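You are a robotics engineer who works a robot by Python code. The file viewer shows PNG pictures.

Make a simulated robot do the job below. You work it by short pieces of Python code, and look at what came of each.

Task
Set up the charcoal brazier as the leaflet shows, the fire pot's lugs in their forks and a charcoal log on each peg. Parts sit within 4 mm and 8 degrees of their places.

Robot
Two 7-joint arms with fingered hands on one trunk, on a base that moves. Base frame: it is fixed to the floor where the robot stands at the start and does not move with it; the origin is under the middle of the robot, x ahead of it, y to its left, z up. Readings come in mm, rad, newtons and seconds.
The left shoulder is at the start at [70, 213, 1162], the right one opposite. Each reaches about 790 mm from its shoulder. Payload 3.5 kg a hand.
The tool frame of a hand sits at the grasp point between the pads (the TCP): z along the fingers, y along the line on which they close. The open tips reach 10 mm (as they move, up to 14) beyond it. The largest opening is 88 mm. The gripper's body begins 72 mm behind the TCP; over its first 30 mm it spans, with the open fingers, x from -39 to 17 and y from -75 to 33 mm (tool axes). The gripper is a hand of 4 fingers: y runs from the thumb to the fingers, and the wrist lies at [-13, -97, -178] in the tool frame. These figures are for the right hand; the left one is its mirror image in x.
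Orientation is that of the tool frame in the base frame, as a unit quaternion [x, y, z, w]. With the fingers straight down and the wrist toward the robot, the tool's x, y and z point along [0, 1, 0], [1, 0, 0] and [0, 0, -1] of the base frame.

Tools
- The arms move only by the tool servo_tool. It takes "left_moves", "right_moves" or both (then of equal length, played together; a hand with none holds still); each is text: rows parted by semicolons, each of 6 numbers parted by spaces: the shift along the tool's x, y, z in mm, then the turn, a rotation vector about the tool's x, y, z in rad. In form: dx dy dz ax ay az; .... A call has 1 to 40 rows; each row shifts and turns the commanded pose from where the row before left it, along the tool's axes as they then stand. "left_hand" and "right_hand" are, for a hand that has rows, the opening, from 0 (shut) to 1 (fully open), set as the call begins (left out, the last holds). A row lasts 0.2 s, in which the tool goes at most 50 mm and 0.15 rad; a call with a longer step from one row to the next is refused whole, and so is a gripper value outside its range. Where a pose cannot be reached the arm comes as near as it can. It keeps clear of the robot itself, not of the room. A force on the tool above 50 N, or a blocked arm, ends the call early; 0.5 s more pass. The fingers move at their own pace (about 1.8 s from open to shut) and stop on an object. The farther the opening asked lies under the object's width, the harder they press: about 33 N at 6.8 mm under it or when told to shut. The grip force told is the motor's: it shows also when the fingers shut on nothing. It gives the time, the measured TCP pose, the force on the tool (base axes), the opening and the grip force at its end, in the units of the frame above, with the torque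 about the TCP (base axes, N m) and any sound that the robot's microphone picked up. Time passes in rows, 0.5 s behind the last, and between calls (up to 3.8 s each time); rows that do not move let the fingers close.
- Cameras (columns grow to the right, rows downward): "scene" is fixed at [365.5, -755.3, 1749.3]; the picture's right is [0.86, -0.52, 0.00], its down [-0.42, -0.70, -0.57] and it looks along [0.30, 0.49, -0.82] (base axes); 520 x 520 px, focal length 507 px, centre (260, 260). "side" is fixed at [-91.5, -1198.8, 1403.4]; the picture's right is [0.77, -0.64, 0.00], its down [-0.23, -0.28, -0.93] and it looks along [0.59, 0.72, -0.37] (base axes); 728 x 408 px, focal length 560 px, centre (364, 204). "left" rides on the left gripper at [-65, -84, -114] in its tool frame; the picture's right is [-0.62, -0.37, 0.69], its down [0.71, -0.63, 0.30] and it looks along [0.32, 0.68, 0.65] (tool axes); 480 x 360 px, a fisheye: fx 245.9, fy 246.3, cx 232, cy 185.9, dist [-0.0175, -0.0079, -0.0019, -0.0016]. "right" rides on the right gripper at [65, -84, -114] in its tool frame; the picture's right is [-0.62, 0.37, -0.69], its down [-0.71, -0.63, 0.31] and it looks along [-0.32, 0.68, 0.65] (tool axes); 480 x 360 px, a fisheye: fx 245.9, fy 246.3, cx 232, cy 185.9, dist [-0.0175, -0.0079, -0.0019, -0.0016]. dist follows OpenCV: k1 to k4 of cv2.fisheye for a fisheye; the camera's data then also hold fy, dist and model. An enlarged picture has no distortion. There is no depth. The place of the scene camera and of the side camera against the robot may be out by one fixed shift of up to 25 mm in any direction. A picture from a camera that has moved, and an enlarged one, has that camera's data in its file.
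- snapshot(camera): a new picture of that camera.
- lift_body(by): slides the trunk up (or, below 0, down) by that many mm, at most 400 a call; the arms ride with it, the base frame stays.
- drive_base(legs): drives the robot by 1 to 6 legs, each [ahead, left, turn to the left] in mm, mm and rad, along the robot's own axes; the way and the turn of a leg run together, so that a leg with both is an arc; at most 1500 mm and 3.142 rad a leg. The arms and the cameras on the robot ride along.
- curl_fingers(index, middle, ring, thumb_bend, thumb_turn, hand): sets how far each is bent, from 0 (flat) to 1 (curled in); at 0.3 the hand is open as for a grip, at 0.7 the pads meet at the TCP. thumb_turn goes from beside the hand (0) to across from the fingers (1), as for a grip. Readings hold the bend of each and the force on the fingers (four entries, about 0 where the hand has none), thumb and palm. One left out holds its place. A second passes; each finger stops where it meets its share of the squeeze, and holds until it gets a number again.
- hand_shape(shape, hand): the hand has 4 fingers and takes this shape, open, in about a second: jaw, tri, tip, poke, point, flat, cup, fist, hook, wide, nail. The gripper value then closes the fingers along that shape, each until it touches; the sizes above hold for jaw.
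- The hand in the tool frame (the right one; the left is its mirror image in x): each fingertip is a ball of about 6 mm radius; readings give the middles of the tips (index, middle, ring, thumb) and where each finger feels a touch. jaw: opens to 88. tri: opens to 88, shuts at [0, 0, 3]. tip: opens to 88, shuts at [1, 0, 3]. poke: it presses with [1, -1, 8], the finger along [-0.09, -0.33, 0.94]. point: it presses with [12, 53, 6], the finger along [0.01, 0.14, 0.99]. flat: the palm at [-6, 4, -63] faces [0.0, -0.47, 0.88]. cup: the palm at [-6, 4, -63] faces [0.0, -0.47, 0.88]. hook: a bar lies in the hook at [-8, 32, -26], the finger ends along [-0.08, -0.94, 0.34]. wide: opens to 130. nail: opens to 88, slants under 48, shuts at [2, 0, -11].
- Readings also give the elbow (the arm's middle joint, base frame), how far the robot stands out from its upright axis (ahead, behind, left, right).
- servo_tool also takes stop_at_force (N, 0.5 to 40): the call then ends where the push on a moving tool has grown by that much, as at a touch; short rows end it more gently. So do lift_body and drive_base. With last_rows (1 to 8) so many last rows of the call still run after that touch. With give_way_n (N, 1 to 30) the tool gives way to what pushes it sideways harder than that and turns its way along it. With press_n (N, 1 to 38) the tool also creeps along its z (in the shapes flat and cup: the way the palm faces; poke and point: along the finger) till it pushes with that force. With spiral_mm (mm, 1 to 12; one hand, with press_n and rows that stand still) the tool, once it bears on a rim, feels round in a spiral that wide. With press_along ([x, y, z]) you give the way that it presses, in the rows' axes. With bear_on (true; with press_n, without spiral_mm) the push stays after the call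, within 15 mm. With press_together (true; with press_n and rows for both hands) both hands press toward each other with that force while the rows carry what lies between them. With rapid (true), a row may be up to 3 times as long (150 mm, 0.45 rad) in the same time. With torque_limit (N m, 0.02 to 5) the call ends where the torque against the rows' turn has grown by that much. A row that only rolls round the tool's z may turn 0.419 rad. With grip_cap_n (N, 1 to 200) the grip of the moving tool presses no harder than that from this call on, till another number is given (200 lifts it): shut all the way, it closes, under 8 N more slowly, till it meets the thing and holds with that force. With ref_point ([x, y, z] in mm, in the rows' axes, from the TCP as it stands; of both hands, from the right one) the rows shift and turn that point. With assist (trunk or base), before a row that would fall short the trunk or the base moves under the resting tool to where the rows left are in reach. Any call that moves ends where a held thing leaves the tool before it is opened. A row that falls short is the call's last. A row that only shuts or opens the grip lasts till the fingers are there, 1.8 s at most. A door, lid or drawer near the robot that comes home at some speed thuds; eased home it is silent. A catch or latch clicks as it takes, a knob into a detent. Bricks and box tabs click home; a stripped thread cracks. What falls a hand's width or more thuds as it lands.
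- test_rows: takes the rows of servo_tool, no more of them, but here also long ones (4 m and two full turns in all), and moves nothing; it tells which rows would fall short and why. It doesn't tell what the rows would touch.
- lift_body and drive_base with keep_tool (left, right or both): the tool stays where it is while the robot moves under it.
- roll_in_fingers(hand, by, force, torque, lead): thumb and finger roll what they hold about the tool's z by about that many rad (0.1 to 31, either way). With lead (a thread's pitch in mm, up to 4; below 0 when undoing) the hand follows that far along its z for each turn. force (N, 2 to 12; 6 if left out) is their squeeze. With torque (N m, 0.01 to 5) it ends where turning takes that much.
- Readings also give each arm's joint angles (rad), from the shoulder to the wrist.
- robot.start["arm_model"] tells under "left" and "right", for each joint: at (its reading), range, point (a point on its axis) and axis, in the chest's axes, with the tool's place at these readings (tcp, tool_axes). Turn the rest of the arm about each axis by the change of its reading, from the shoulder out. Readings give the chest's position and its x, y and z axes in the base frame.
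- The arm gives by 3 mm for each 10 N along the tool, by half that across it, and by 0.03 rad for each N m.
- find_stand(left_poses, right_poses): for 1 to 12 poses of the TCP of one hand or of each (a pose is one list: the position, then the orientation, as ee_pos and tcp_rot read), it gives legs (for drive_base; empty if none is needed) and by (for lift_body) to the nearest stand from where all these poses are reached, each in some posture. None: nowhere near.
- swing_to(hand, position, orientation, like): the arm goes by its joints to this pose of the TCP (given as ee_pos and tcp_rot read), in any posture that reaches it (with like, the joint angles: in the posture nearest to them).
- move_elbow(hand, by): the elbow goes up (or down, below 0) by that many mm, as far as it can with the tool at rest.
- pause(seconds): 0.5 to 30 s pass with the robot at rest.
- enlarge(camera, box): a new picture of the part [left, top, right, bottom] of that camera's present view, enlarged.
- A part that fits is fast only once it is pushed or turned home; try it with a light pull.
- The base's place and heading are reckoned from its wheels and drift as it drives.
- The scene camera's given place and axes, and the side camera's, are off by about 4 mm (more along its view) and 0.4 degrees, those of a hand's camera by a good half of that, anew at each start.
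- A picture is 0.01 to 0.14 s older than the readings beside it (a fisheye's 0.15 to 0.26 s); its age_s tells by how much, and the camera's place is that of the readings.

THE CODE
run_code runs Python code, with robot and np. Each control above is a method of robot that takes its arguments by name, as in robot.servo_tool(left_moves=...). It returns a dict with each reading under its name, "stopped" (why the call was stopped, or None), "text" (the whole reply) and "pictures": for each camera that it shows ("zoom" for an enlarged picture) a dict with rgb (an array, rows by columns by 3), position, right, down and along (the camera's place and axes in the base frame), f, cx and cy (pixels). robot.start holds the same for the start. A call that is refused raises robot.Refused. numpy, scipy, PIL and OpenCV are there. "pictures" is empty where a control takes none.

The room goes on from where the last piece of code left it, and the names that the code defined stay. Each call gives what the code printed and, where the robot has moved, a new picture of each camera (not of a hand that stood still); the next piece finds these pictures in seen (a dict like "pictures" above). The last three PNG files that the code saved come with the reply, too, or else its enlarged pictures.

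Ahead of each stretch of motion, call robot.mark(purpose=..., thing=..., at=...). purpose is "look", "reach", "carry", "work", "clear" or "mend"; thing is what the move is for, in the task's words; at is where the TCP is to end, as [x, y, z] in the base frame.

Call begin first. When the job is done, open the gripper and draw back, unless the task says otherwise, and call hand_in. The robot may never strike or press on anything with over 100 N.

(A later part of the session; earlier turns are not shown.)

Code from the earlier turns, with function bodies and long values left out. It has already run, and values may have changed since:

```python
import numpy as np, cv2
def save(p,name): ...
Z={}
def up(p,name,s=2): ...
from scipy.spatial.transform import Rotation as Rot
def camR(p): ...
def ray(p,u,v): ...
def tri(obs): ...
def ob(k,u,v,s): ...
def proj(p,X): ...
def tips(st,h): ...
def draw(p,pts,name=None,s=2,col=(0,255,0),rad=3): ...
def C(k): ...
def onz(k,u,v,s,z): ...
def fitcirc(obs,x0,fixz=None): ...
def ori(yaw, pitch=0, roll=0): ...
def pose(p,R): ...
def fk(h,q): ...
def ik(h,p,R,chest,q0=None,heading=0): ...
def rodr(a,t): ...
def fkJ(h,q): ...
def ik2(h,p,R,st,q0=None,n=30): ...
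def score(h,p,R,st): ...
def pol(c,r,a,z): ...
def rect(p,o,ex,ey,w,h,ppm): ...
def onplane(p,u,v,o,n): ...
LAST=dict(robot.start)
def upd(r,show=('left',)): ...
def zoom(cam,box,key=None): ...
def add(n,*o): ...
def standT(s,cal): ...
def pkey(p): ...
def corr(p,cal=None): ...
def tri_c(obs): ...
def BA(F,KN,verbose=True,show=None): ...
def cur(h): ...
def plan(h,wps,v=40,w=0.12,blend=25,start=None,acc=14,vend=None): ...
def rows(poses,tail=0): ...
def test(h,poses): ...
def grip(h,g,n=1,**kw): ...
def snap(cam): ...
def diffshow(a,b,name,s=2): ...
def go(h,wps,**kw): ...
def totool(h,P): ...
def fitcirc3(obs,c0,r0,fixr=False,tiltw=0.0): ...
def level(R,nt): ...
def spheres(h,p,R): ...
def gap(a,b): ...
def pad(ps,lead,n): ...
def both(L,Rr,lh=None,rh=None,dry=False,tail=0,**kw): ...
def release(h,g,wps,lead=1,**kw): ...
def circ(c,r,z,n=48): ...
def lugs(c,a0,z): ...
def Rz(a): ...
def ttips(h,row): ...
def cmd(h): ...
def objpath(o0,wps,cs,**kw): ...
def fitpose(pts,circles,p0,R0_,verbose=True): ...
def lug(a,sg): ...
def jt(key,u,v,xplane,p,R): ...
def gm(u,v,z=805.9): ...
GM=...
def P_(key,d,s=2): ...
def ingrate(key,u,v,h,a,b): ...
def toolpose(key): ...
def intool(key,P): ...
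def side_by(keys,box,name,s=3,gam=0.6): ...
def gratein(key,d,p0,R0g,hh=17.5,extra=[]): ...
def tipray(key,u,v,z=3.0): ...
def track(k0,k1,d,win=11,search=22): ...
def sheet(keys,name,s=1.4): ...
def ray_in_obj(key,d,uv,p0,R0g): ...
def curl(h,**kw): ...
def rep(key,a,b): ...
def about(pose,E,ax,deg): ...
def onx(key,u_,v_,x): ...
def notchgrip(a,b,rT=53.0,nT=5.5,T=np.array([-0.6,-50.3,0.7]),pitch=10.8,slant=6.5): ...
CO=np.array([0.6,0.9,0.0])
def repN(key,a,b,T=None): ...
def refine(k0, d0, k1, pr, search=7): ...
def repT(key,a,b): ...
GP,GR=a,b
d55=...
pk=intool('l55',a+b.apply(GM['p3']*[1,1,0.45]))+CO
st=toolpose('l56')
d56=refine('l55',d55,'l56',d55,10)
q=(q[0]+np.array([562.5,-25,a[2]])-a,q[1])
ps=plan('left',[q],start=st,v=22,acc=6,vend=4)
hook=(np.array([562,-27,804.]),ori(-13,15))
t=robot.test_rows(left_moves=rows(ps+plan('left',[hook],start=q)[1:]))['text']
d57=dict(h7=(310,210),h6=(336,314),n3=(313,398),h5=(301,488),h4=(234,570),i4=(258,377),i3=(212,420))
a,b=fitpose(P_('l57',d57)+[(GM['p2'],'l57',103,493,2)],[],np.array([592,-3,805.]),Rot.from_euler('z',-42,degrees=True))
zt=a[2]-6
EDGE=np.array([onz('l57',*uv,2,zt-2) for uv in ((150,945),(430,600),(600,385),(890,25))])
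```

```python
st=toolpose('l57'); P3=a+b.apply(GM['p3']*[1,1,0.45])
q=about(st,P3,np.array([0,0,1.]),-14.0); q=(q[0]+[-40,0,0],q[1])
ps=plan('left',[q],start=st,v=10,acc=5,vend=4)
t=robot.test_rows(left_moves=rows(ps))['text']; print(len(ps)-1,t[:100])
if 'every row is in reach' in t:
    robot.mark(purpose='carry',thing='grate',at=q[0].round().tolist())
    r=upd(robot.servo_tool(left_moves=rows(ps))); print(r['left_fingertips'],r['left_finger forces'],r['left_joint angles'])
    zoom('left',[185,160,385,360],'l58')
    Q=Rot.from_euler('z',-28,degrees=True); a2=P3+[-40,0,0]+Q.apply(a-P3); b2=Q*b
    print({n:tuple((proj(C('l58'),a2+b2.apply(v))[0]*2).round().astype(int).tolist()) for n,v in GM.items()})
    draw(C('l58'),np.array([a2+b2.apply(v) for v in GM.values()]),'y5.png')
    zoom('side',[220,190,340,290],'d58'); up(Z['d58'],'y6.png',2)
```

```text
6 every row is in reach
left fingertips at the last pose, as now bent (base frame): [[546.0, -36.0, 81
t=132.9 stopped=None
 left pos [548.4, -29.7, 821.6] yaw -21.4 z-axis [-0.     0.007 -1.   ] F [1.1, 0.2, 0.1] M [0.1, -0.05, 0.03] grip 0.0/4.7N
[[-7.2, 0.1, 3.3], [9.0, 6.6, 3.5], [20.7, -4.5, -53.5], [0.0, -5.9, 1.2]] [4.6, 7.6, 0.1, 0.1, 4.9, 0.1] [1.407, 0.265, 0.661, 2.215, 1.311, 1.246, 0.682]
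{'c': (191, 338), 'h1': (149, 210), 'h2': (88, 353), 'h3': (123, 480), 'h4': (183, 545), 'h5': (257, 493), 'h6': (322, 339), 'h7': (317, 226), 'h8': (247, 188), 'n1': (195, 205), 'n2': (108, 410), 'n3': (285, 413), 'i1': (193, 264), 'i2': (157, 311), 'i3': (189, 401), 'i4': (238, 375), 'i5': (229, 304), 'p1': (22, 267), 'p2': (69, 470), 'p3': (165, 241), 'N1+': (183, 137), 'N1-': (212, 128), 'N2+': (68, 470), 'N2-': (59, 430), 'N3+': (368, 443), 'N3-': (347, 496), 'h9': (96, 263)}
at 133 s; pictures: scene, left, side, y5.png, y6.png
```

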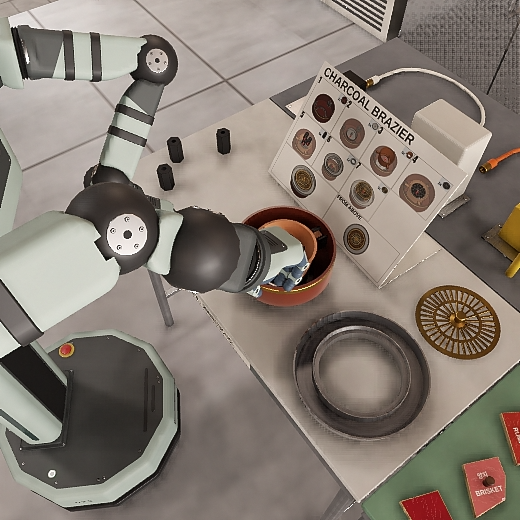

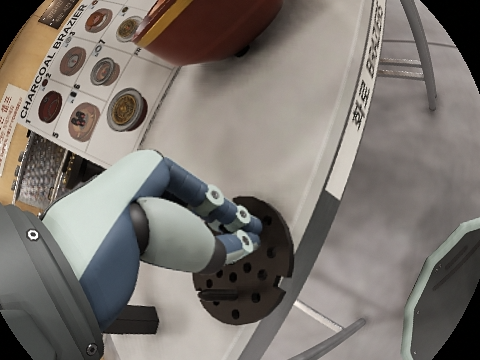

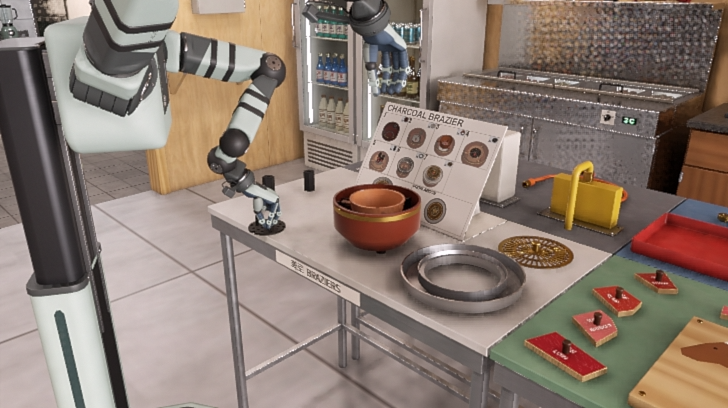

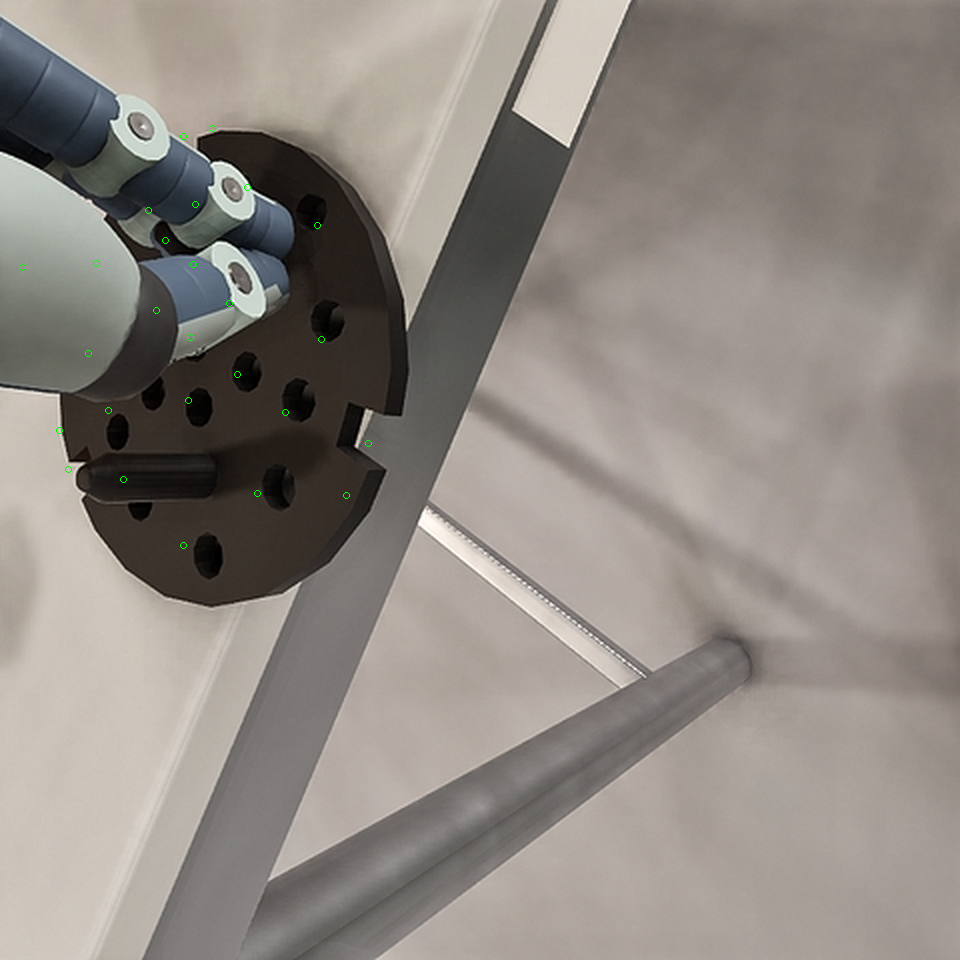

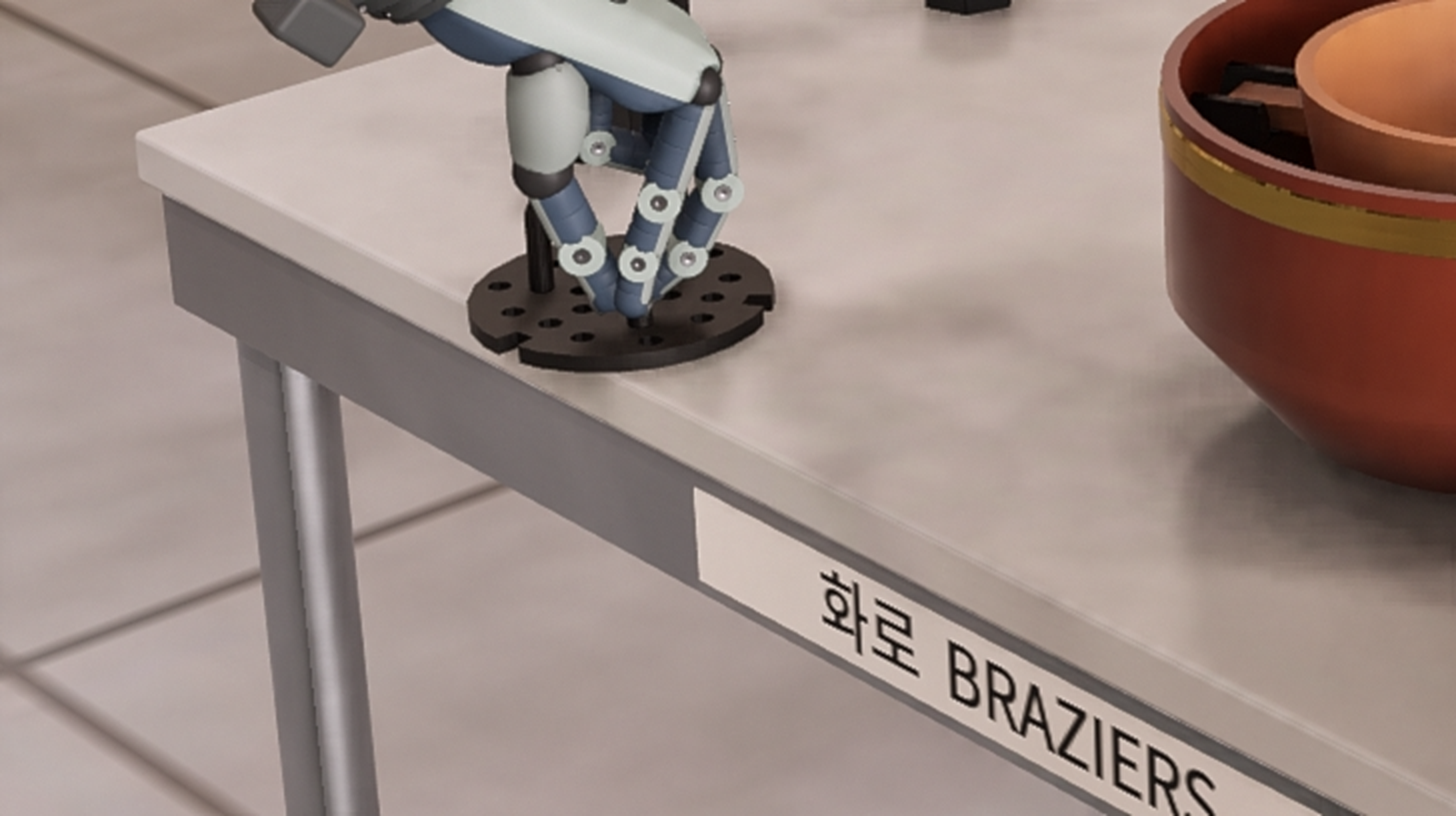

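```python
d58=dict(h7=(312,212),h6=(327,320),n3=(298,400),h5=(278,487),h4=(208,556),i4=(246,371),i3=(199,407))
a,b=fitpose(P_('l58',d58)+[(GM['p2'],'l58',87,481,2)],[],a2,Rot.from_euler('z',-46,degrees=True)); GP,GR=a,b
print(b.as_euler('zyx',degrees=True),toolpose('l58')[0])
for n in ('p1','p2','p3'): print(n,(a+b.apply(GM[n])).round(1))
zt=a[2]-6
EDGE=np.array([onz('l58',*uv,2,zt-3) for uv in ((100,945),(238,620),(400,240),(495,20))]); print(EDGE.round(1))
cf=np.polyfit(EDGE[:,1],EDGE[:,0],1); print('centre inside edge',a[0]-np.polyval(cf,a[1]))
eG=GM['p1']*[1,1,0]/26; fG=np.cross([0,0,1],eG); ev=b.apply(eG); print('axis heading',np.degrees(np.arctan2(ev[1],ev[0])))
Tb=a-44.5*ev; print('thumb ball outside edge',np.polyval(cf,Tb[1])-Tb[0])
st=toolpose('l58')
for psi in (7,0,-7):
    ps=plan('left',[(st[0]+[0,0,30],st[1]),(a+[0,0,35],ori(psi,15)),(a+[0,0,0],ori(psi,15))],start=st,v=20)
    print(psi,robot.test_rows(left_moves=rows(ps))['text'][:300])
    print(ik2('left',a,ori(psi,15),(186,-44,1260,-25.4),LAST['left_joint angles'])[:3])
```

```text
pose [560.4  -2.6 806.5] rot vs nominal (deg) [ 0.2 -1.  -1.2] res [-0.4 -0.1  0.1  0.2  0.2  0.1  0.3 -0.   0.  -0.1  0.1  0.1 -0.2  0.  -0.2 -0.2]
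[-47.19492784  -1.02098461   0.14841892] [550.30822667 -28.18804596 822.0338757 ]
p1 [585.2   3.1 837.5]
p2 [542.2  16.4 836.7]
p3 [552.2 -27.5 836.8]
[[520.7 104.1 797.5]
 [526.4  35.9 797.5]
 [532.9 -44.3 797.5]
 [536.5 -91.  797.5]]
centre inside edge 30.945763558684916
axis heading 12.804481770394926
thumb ball outside edge 13.24073148275943
7 every row is in reach
left fingertips at the last pose, as now bent (base frame): [[560.0, -11.0, 803.0], [565.0, 6.0, 804.0], [538.0, 15.0, 857.0], [553.0, -5.0, 802.0]]
(array([ 0.82267836,  0.72089318,  1.17669943,  2.09633051,  0.39486465,  1.85252495, -0.43866479]), np.float64(1.6335901371613517e-08), np.float64(0.15460505460734653))
0 every row is in reach
left fingertips at the last pose, as now bent (base frame): [[559.0, -11.0, 803.0], [566.0, 5.0, 804.0], [540.0, 17.0, 857.0], [553.0, -4.0, 802.0]]
(array([ 0.95889834,  0.69636272,  1.00623258,  2.1181784 ,  0.47197275,  1.79269409, -0.33032696]), np.float64(2.8072008538707297e-08), np.float64(0.2144359133742444))
-7 every row is in reach
left fingertips at the last pose, as now bent (base frame): [[558.0, -11.0, 803.0], [567.0, 4.0, 804.0], [543.0, 19.0, 857.0], [553.0, -4.0, 802.0]]
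(array([ 1.0982305 ,  0.63244329,  0.82422089,  2.13355274,  0.55864766,  1.73916634, -0.18489762]), np.float64(3.537083065266514e-08), np.float64(0.26796365690012225))
at 133 s; pictures: scene, side
```

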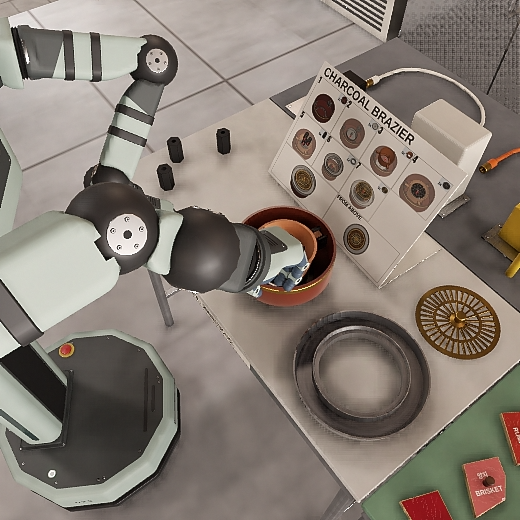

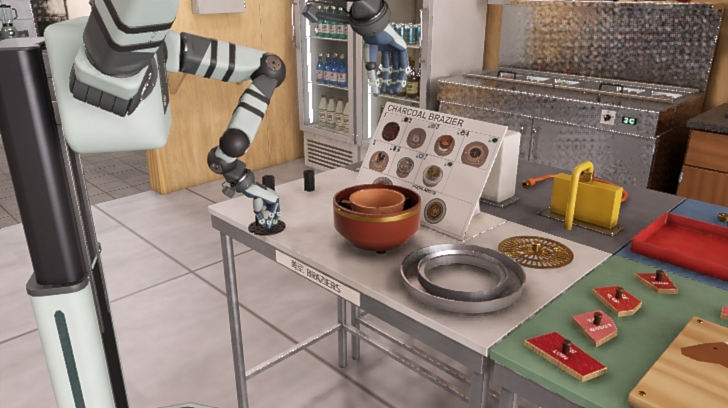

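```python
def hookpose(a,b,eT=-52.5,nT=-6.5,T=np.array([-0.2,-50.3,1.0]),pitch=16,slant=6.0):
    e=b.apply(eG); e[2]=0; e/=np.linalg.norm(e); hd=np.degrees(np.arctan2(e[1],e[0]))
    R=ori(hd-slant,pitch,0)
    return a+e*eT+[0,0,nT-6]-R.apply(T-CO),R
pT,Rg=hookpose(GP,GR); print(pT.round(1))
st=toolpose('l58'); hov=(pT+[0,0,38],Rg)
ps=plan('left',[(st[0]+[0,0,27],st[1]),hov],start=st,v=14,w=0.1,acc=8,blend=10); ps=[ps[0]]*2+ps
t=robot.test_rows(left_moves=rows(ps))['text']; print(len(ps)-1,t[:60],[round(p[2]) for p,_ in ps])
if 'every row is in reach' in t:
    robot.mark(purpose='reach',thing='grate',at=pT.round().tolist())
    r=upd(robot.servo_tool(left_moves=rows(ps),left_hand=1.0,grip_cap_n=30)); print(r['left_fingertips'],r['left_finger forces'],r['left_joint angles'])
    zoom('left',[185,150,385,350],'l59')
    print({n:tuple((proj(C('l59'),a+b.apply(v))[0]*2).round().astype(int).tolist()) for n,v in GM.items()})
    draw(C('l59'),np.array([a+b.apply(v) for v in GM.values()]),'y7.png')
    zoom('side',[220,170,340,270],'d59'); up(Z['d59'],'y8.png',2)
```

```text
[557.7  -7.7 809.1]
12 every row is in reach
left fingertips at the last pose, as n [822, 822, 822, 826, 838, 849, 849, 848, 848, 848, 847, 847, 847]
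t=139.2 stopped=None
 left pos [554.2, -9.0, 846.1] yaw 6.9 z-axis [ 0.271  0.027 -0.962] F [0.2, 0.8, 0.5] M [0.01, 0.01, -0.02] grip 84.2/0.1N
[[-7.1, 50.1, 1.5], [7.1, 49.5, 4.3], [21.8, -5.7, -46.9], [0.5, -49.9, 1.1]] [0.1, 0.1, 0.0, 0.0, 0.0, 0.1] [0.983, 0.675, 0.979, 2.239, 0.066, 1.976, -0.627]
{'c': (348, 372), 'h1': (351, 232), 'h2': (252, 343), 'h3': (244, 473), 'h4': (277, 558), 'h5': (359, 547), 'h6': (475, 433), 'h7': (513, 317), 'h8': (456, 248), 'n1': (397, 244), 'n2': (252, 404), 'n3': (413, 486), 'i1': (375, 303), 'i2': (326, 332), 'i3': (326, 430), 'i4': (380, 428), 'i5': (396, 356), 'p1': (211, 246), 'p2': (190, 448), 'p3': (344, 278), 'N1+': (410, 171), 'N1-': (442, 173), 'N2+': (201, 440), 'N2-': (204, 401), 'N3+': (484, 557), 'N3-': (444, 594), 'h9': (286, 263)}
at 139 s; pictures: scene, left, side, y7.png, y8.png
```

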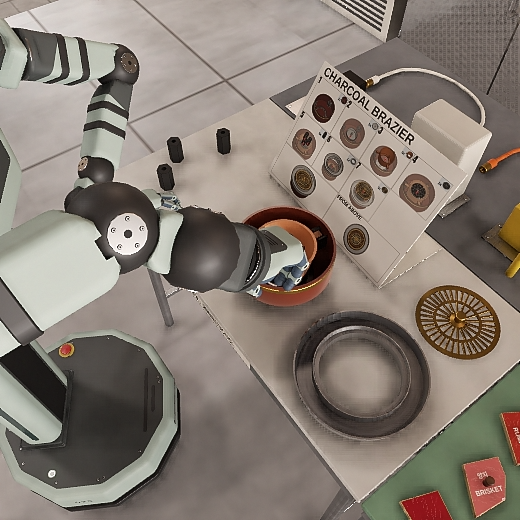

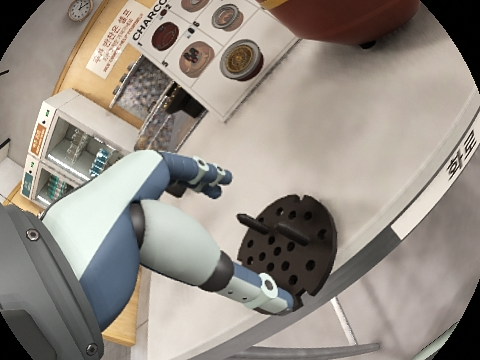

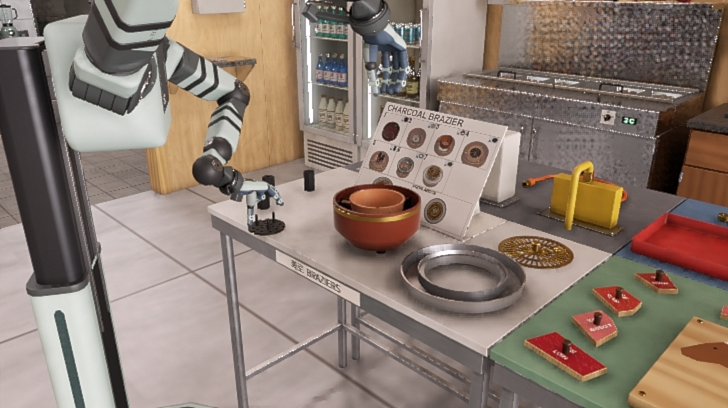

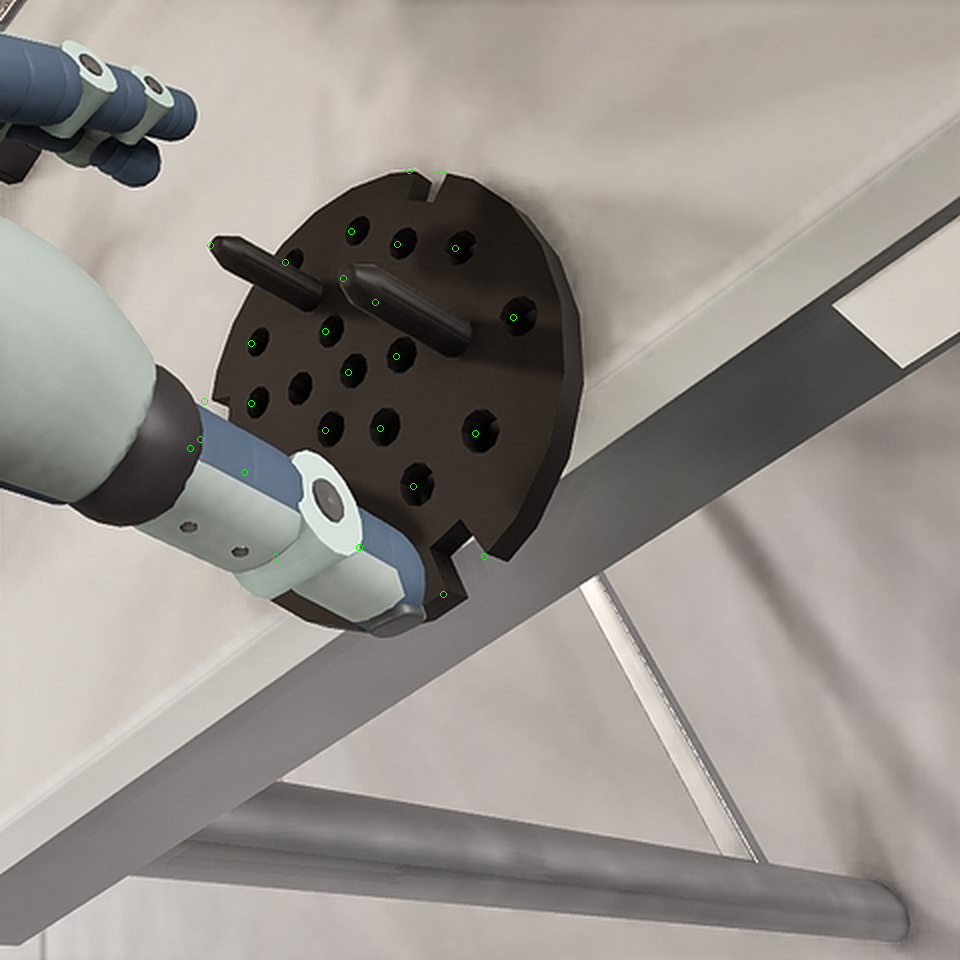

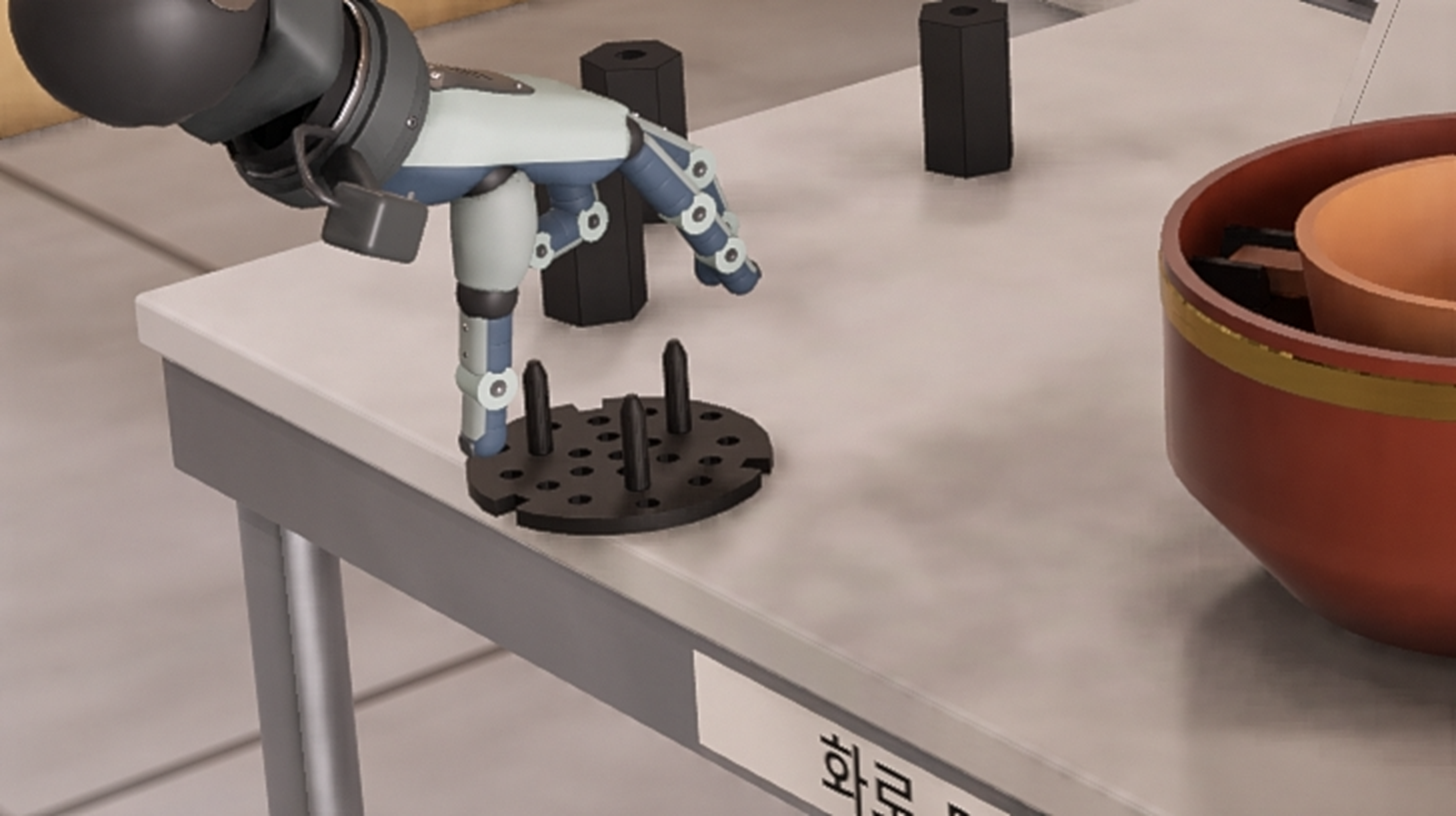

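```python
r=curl('left',index=0.42)
zoom('left',[185,150,385,350],'l60')
d60=dict(h7=(518,316),h6=(481,431),n3=(417,484),i4=(385,427),i3=(331,429),c=(353,371),i5=(402,354),h8=(461,247),n1=(403,243),h1=(358,230),h2=(258,342),n2=(258,402))
a,b=fitpose(P_('l60',d60)+[(GM['p1'],'l60',216,247,2),(GM['p3'],'l60',350,281,2)],[],GP,GR); GP,GR=a,b
def repN(key,a,b,T=None):
    tp,tR=toolpose(key); T=np.array(LAST['left_fingertips'] if T is None else T)
    Wg=b.inv().apply(tp+tR.apply(T-CO)-a); ev=b.apply(eG); fv=b.apply(fG)
    print('centre',a.round(1),'heading %.1f pitch(far side up) %.1f roll(left up) %.1f'%(np.degrees(np.arctan2(ev[1],ev[0])),np.degrees(np.arcsin(ev[2])),np.degrees(np.arcsin(fv[2]))))
    print('tips e',(Wg@eG).round(1),'f',(Wg@fG).round(1),'n',(Wg[:,2]+6).round(1))
    print('peg in tool (h15)',(intool(key,a+b.apply(GM['p1']*[1,1,0.5]))+CO).round(1),'notch bottom',(intool(key,a+b.apply(-43.3*eG+[0,0,-5]))+CO).round(1))
repN('l60',a,b); print(toolpose('l60')[0]); draw(C('l60'),np.array([a+b.apply(v) for v in GM.values()]),'y9.png')
print(tipray('l60',134,161,3.3),tipray('l59',134,161,3.3))
```

```text
t=140.5 stopped=None
 left pos [554.1, -8.8, 846.1] yaw 7.1 z-axis [ 0.273  0.028 -0.962] F [-0.7, -0.1, 0.2] M [0.02, -0.01, 0.02] grip 72.2/0.1N
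  tips [[-4.7, 37.2, 3.2], [7.1, 49.5, 4.3], [21.8, -5.7, -46.9], [0.5, -49.9, 1.1]] 
  forces [0.0, 0.0, 0.0, 0.0, 0.0, 0.1] bend [0.42, 0.3, 0.95, 0.3, 0.97] 
  touch None
pose [561.   -2.8 805. ] rot vs nominal (deg) [-0.5 -0.  -0.5] res [-0.   0.1 -0.1  0.2  0.3  0.1  0.2 -0.   0.2 -0.1  0.2 -0.  -0.1  0.2 -0.1  0.1 -0.1  0.1 -0.4  0.1 -0.  -0.1  0.1 -0.1  0.1 -0.3 -0.2 -0.4]
centre [561.   -2.8 805. ] heading 12.3 pitch(far side up) 1.0 roll(left up) -0.6
tips e [ 29.2  42.5 -22.5 -54.6] f [-13.4  -2.8  18.   -0.1] n [54.8 57.  92.2 34.3]
peg in tool (h15) [ 8.1 24.2 34.5] notch bottom [  1.5 -47.7  36.1]
[555.31138647  -8.37387005 847.39555833]
[ 7.  48.7  3.3] [ 7.  48.7  3.3]
at 140 s; pictures: scene, left, side, y9.png
```

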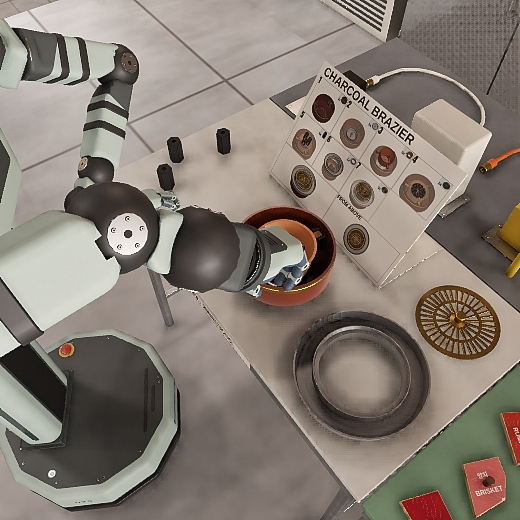

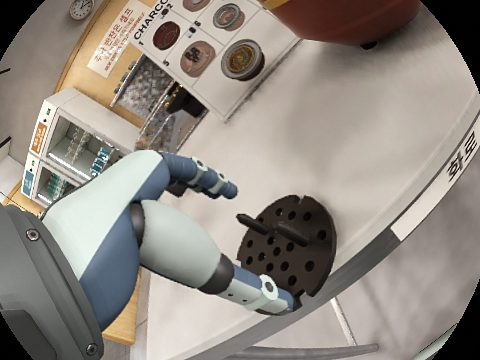

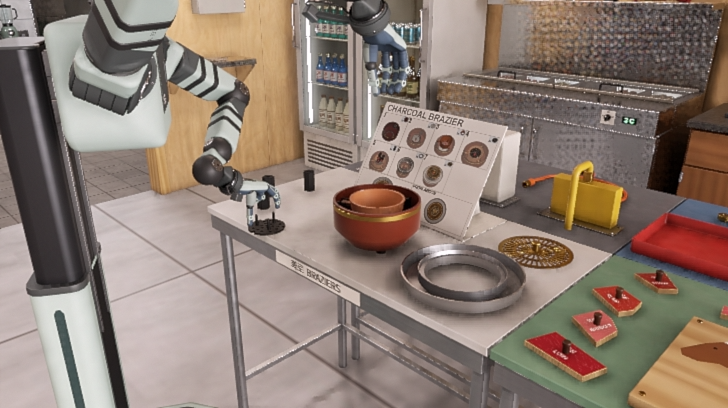

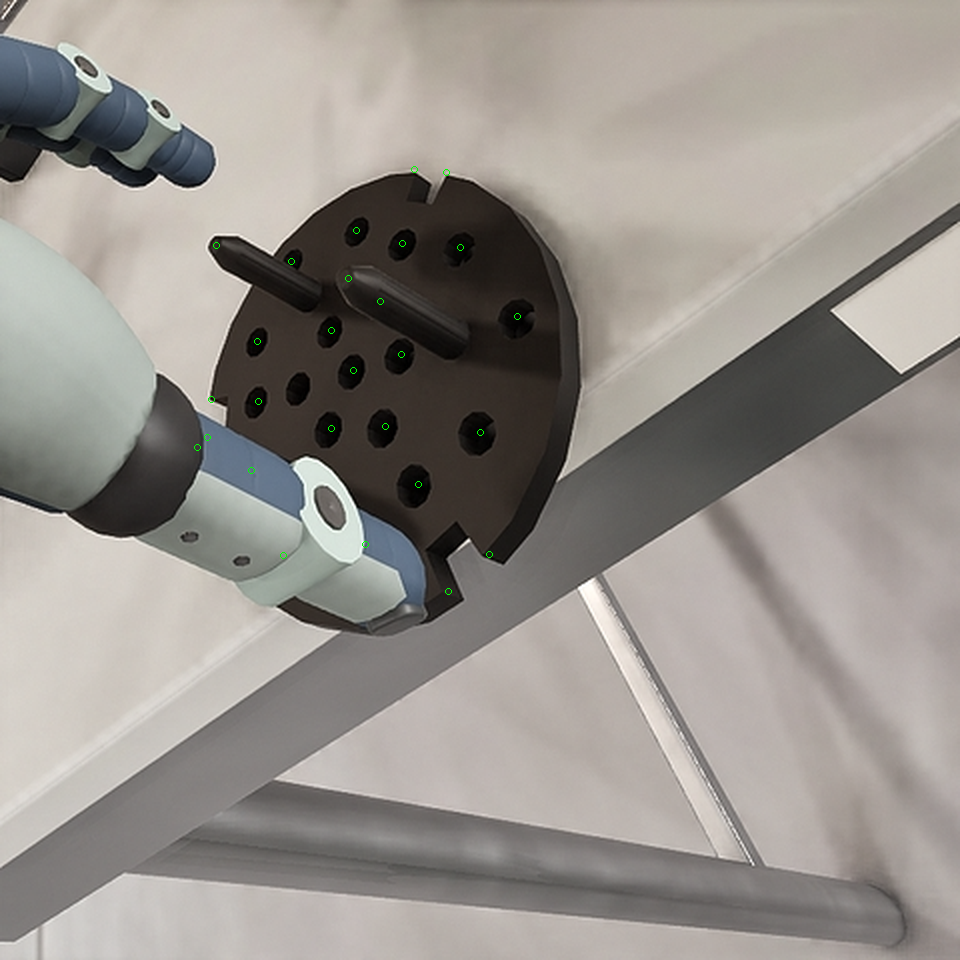

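```python
st=toolpose('l60'); ev=b.apply(eG); ev[2]=0; fv=np.cross([0,0,1],ev)
q=(st[0]+[0,0,-40.5]+1.2*ev+0.2*fv,st[1])
ps=plan('left',[q],start=st,v=10,acc=5,vend=2.5)
t=robot.test_rows(left_moves=rows(ps))['text']; print(len(ps)-1,t[:60])
r=upd(robot.servo_tool(left_moves=rows(ps,1))); print(r['left_fingertips'],r['left_finger forces'],r.get('left_touch'),r['left_joint angles'])
zoom('left',[185,150,385,350],'l61')
pr={n:tuple(proj(C('l61'),a+b.apply(GM[n]))[0]*2) for n in GM}
print({n:tuple(np.round(v).astype(int).tolist()) for n,v in pr.items()})
draw(C('l61'),np.array([a+b.apply(v) for v in GM.values()]),'z1.png')
zoom('side',[220,180,320,260],'d61'); up(Z['d61'],'z2.png',2)
```

```text
7 every row is in reach
left fingertips at the last pose, as n
t=142.2 stopped=None
 left pos [556.3, -10.3, 809.5] yaw 7.1 z-axis [ 0.272  0.032 -0.962] F [0.4, -3.4, 6.9] M [0.26, 0.1, -0.01] grip 72.8/3.2N
[[-4.7, 37.2, 3.2], [7.1, 49.5, 4.3], [21.5, -5.9, -47.9], [0.1, -50.9, 1.5]] [0.0, 0.1, 6.5, 0.0, 0.8, 0.0] [None, None, [26.3, -2.3, -30.0], [-1.9, -42.0, -9.0]] [0.955, 0.618, 0.934, 2.1, 0.072, 1.897, -0.562]
{'c': (217, 317), 'h1': (235, 169), 'h2': (134, 294), 'h3': (113, 431), 'h4': (132, 520), 'h5': (208, 505), 'h6': (329, 374), 'h7': (376, 245), 'h8': (329, 177), 'n1': (276, 178), 'n2': (127, 357), 'n3': (264, 436), 'i1': (249, 242), 'i2': (201, 276), 'i3': (191, 380), 'i4': (241, 375), 'i5': (263, 297), 'p1': (72, 182), 'p2': (23, 397), 'p3': (179, 200), 'N1+': (295, 100), 'N1-': (324, 99), 'N2+': (79, 398), 'N2-': (86, 358), 'N3+': (324, 509), 'N3-': (282, 553), 'h9': (173, 207)}
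at 142 s; pictures: scene, left, side, z1.png, z2.png
```

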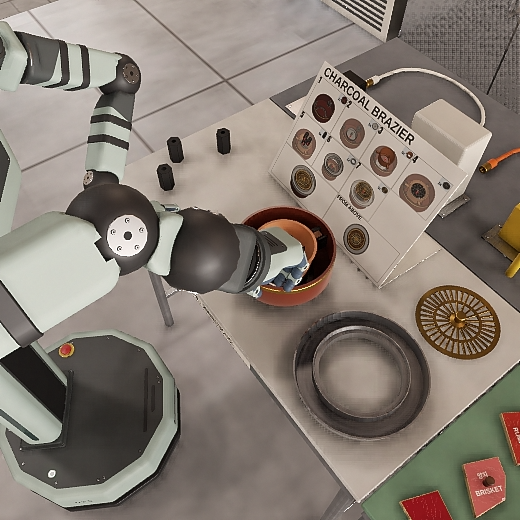

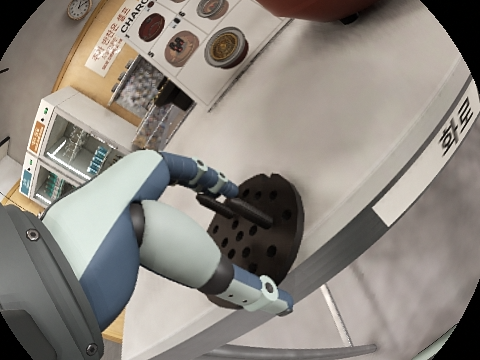

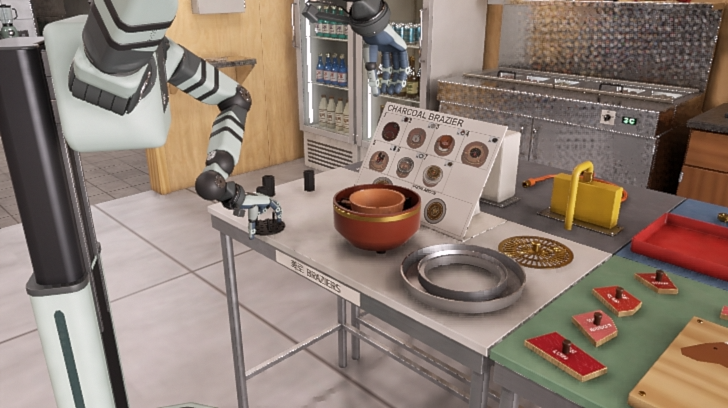

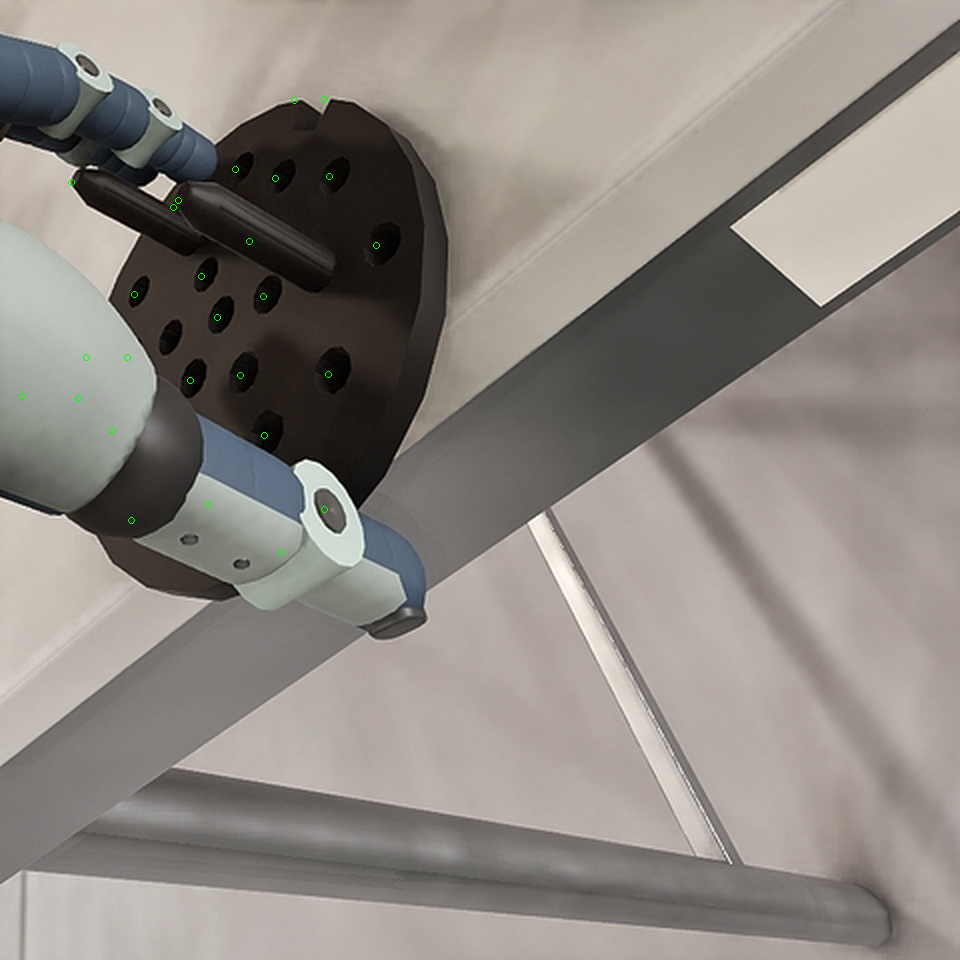

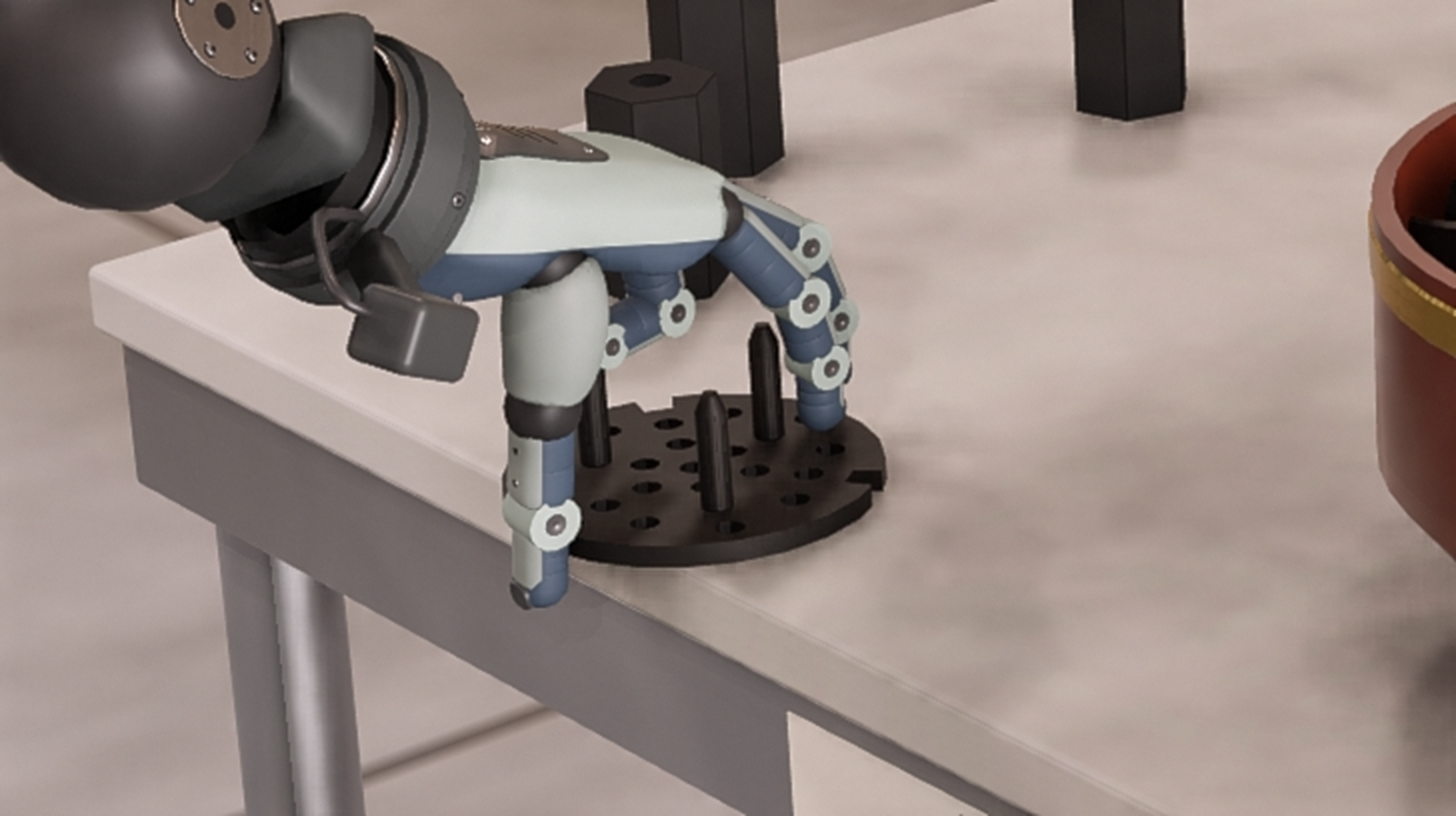

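```python
d61=dict(h7=(383,243),h6=(334,370),i4=(244,371),i3=(194,378),c=(222,314),i5=(268,294),h8=(336,175),n1=(283,175),h2=(139,291),i2=(206,273))
a,b=fitpose(P_('l61',d61)+[(GM['p1'],'l61',78,179,2),(GM['p3'],'l61',184,196,2)],[],GP,GR)
repN('l61',a,b); print(toolpose('l61')[0]); print('p2 top in tool',(intool('l61',a+b.apply(GM['p2']))+CO).round(1))
```

```text
pose [561.   -4.  804.8] rot vs nominal (deg) [ 0.2  0.6 -0.3] res [-0.1 -0.  -0.1  0.2  0.2  0.2  0.2 -0.1  0.   0.1  0.  -0.1 -0.1 -0.1 -0.2  0.2 -0.   0.   0.1  0.1 -0.  -0.2  0.1 -0.1]
centre [561.   -4.  804.8] heading 12.0 pitch(far side up) 0.4 roll(left up) -0.2
tips e [ 30.4  43.5 -22.3 -54.2] f [-14.   -3.4  16.9  -1.5] n [17.5 19.8 55.2 -4.5]
peg in tool (h15) [ 8.9 32.8 -1.9] notch bottom [  2.6 -39.1  -0.9]
[557.35617302 -10.36354926 809.6088466 ]
p2 top in tool [ 27.9  -2.5 -27.5]
at 142 s; pictures: none, as the robot has not moved
```

```python
st=toolpose('l61'); ev=b.apply(eG); ev[2]=0; fv=np.cross([0,0,1],ev)
Tw=st[0]+st[1].apply([0,-48,-3]); P1=a+b.apply(GM['p1']*[1,1,0.7])
q=about(st,Tw,fv,-3.0); q=about(q,P1,np.array([0,0,1.]),-1.0); q=(q[0]+[0,0,2.8]-0.3*fv,q[1])
ps=plan('left',[q],start=st,v=3,w=0.03,acc=3); print(len(ps)-1, robot.test_rows(left_moves=rows(ps))['text'][:40])
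r=upd(robot.servo_tool(left_moves=rows(ps))); print(r['left_fingertips'],r['left_finger forces'],r.get('left_touch'),r['left_joint angles'])
r=curl('left',ring=1.0)
zoom('left',[185,150,385,350],'l62')
pr={n:tuple(proj(C('l62'),a+b.apply(GM[n]))[0]*2) for n in d61}
d62=refine('l61',d61,'l62',pr,10); print(d62)
a,b=fitpose(P_('l62',d62),[],a,b); repN('l62',a,b); print(toolpose('l62')[0]); print('p2 top in tool',(intool('l62',a+b.apply(GM['p2']))+CO).round(1))
draw(C('l62'),np.array([a+b.apply(v) for v in GM.values()]),'z3.png')
zoom('side',[220,180,320,260],'d62'); up(Z['d62'],'z4.png',2)
```

```text
3 every row is in reach
left fingertips at
t=143.2 stopped=stopped in row 3 (left hand): the held thing left the tool; the commanded pose is now the measured one
 left pos [555.4, -9.3, 809.5] yaw 6.6 z-axis [ 0.295  0.037 -0.955] F [-0.3, -0.3, -0.1] M [0.05, -0.01, 0.04] grip 72.8/0.5N
[[-4.7, 37.2, 3.2], [7.1, 49.5, 4.3], [20.4, -5.9, -47.4], [0.1, -50.9, 1.5]] [0.1, 0.0, 0.4, 0.0, 0.2, 0.0] [None, None, [28.1, -1.3, -29.1], None] [0.96, 0.597, 0.908, 2.093, 0.084, 1.925, -0.531]
t=144.6 stopped=None
 left pos [555.5, -8.8, 809.1] yaw 6.6 z-axis [ 0.295  0.037 -0.955] F [-0.7, -0.3, -0.5] M [0.03, -0.03, 0.0] grip 72.6/0.3N
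  tips [[-4.7, 37.2, 3.2], [7.1, 49.5, 4.3], [20.6, -7.7, -53.1], [0.1, -49.7, 1.5]] 
  forces [0.0, 0.0, 0.1, 0.1, 0.3, 0.0] bend [0.42, 0.3, 1.0, 0.33, 0.97] 
  touch [None, None, None, [-1.3, -41.0, -10.3]]
{'i3': (183.1, 380.6), 'c': (210.8, 318.0), 'n1': (271.6, 180.5), 'h2': (132.7, 296.6), 'i2': (196.3, 278.3)}
pose [560.6   0.9 805.3] rot vs nominal (deg) [-0.3  0.1  0. ] res [-0.   0.  -0.   0.  -0.   0.  -0.   0.   0.1 -0. ]
centre [560.6   0.9 805.3] heading 12.1 pitch(far side up) 0.3 roll(left up) -0.5
tips e [ 29.3  42.4 -27.6 -53.4] f [-16.4  -5.8  14.   -3.4] n [17.3 20.  58.1 -6.7]
peg in tool (h15) [11.4 33.7 -1.8] notch bottom [  4.5 -38.2  -3. ]
[556.62149528  -7.73247652 809.01558656]
p2 top in tool [ 30.2  -1.  -28.3]
at 145 s; pictures: scene, side, z3.png, z4.png
```

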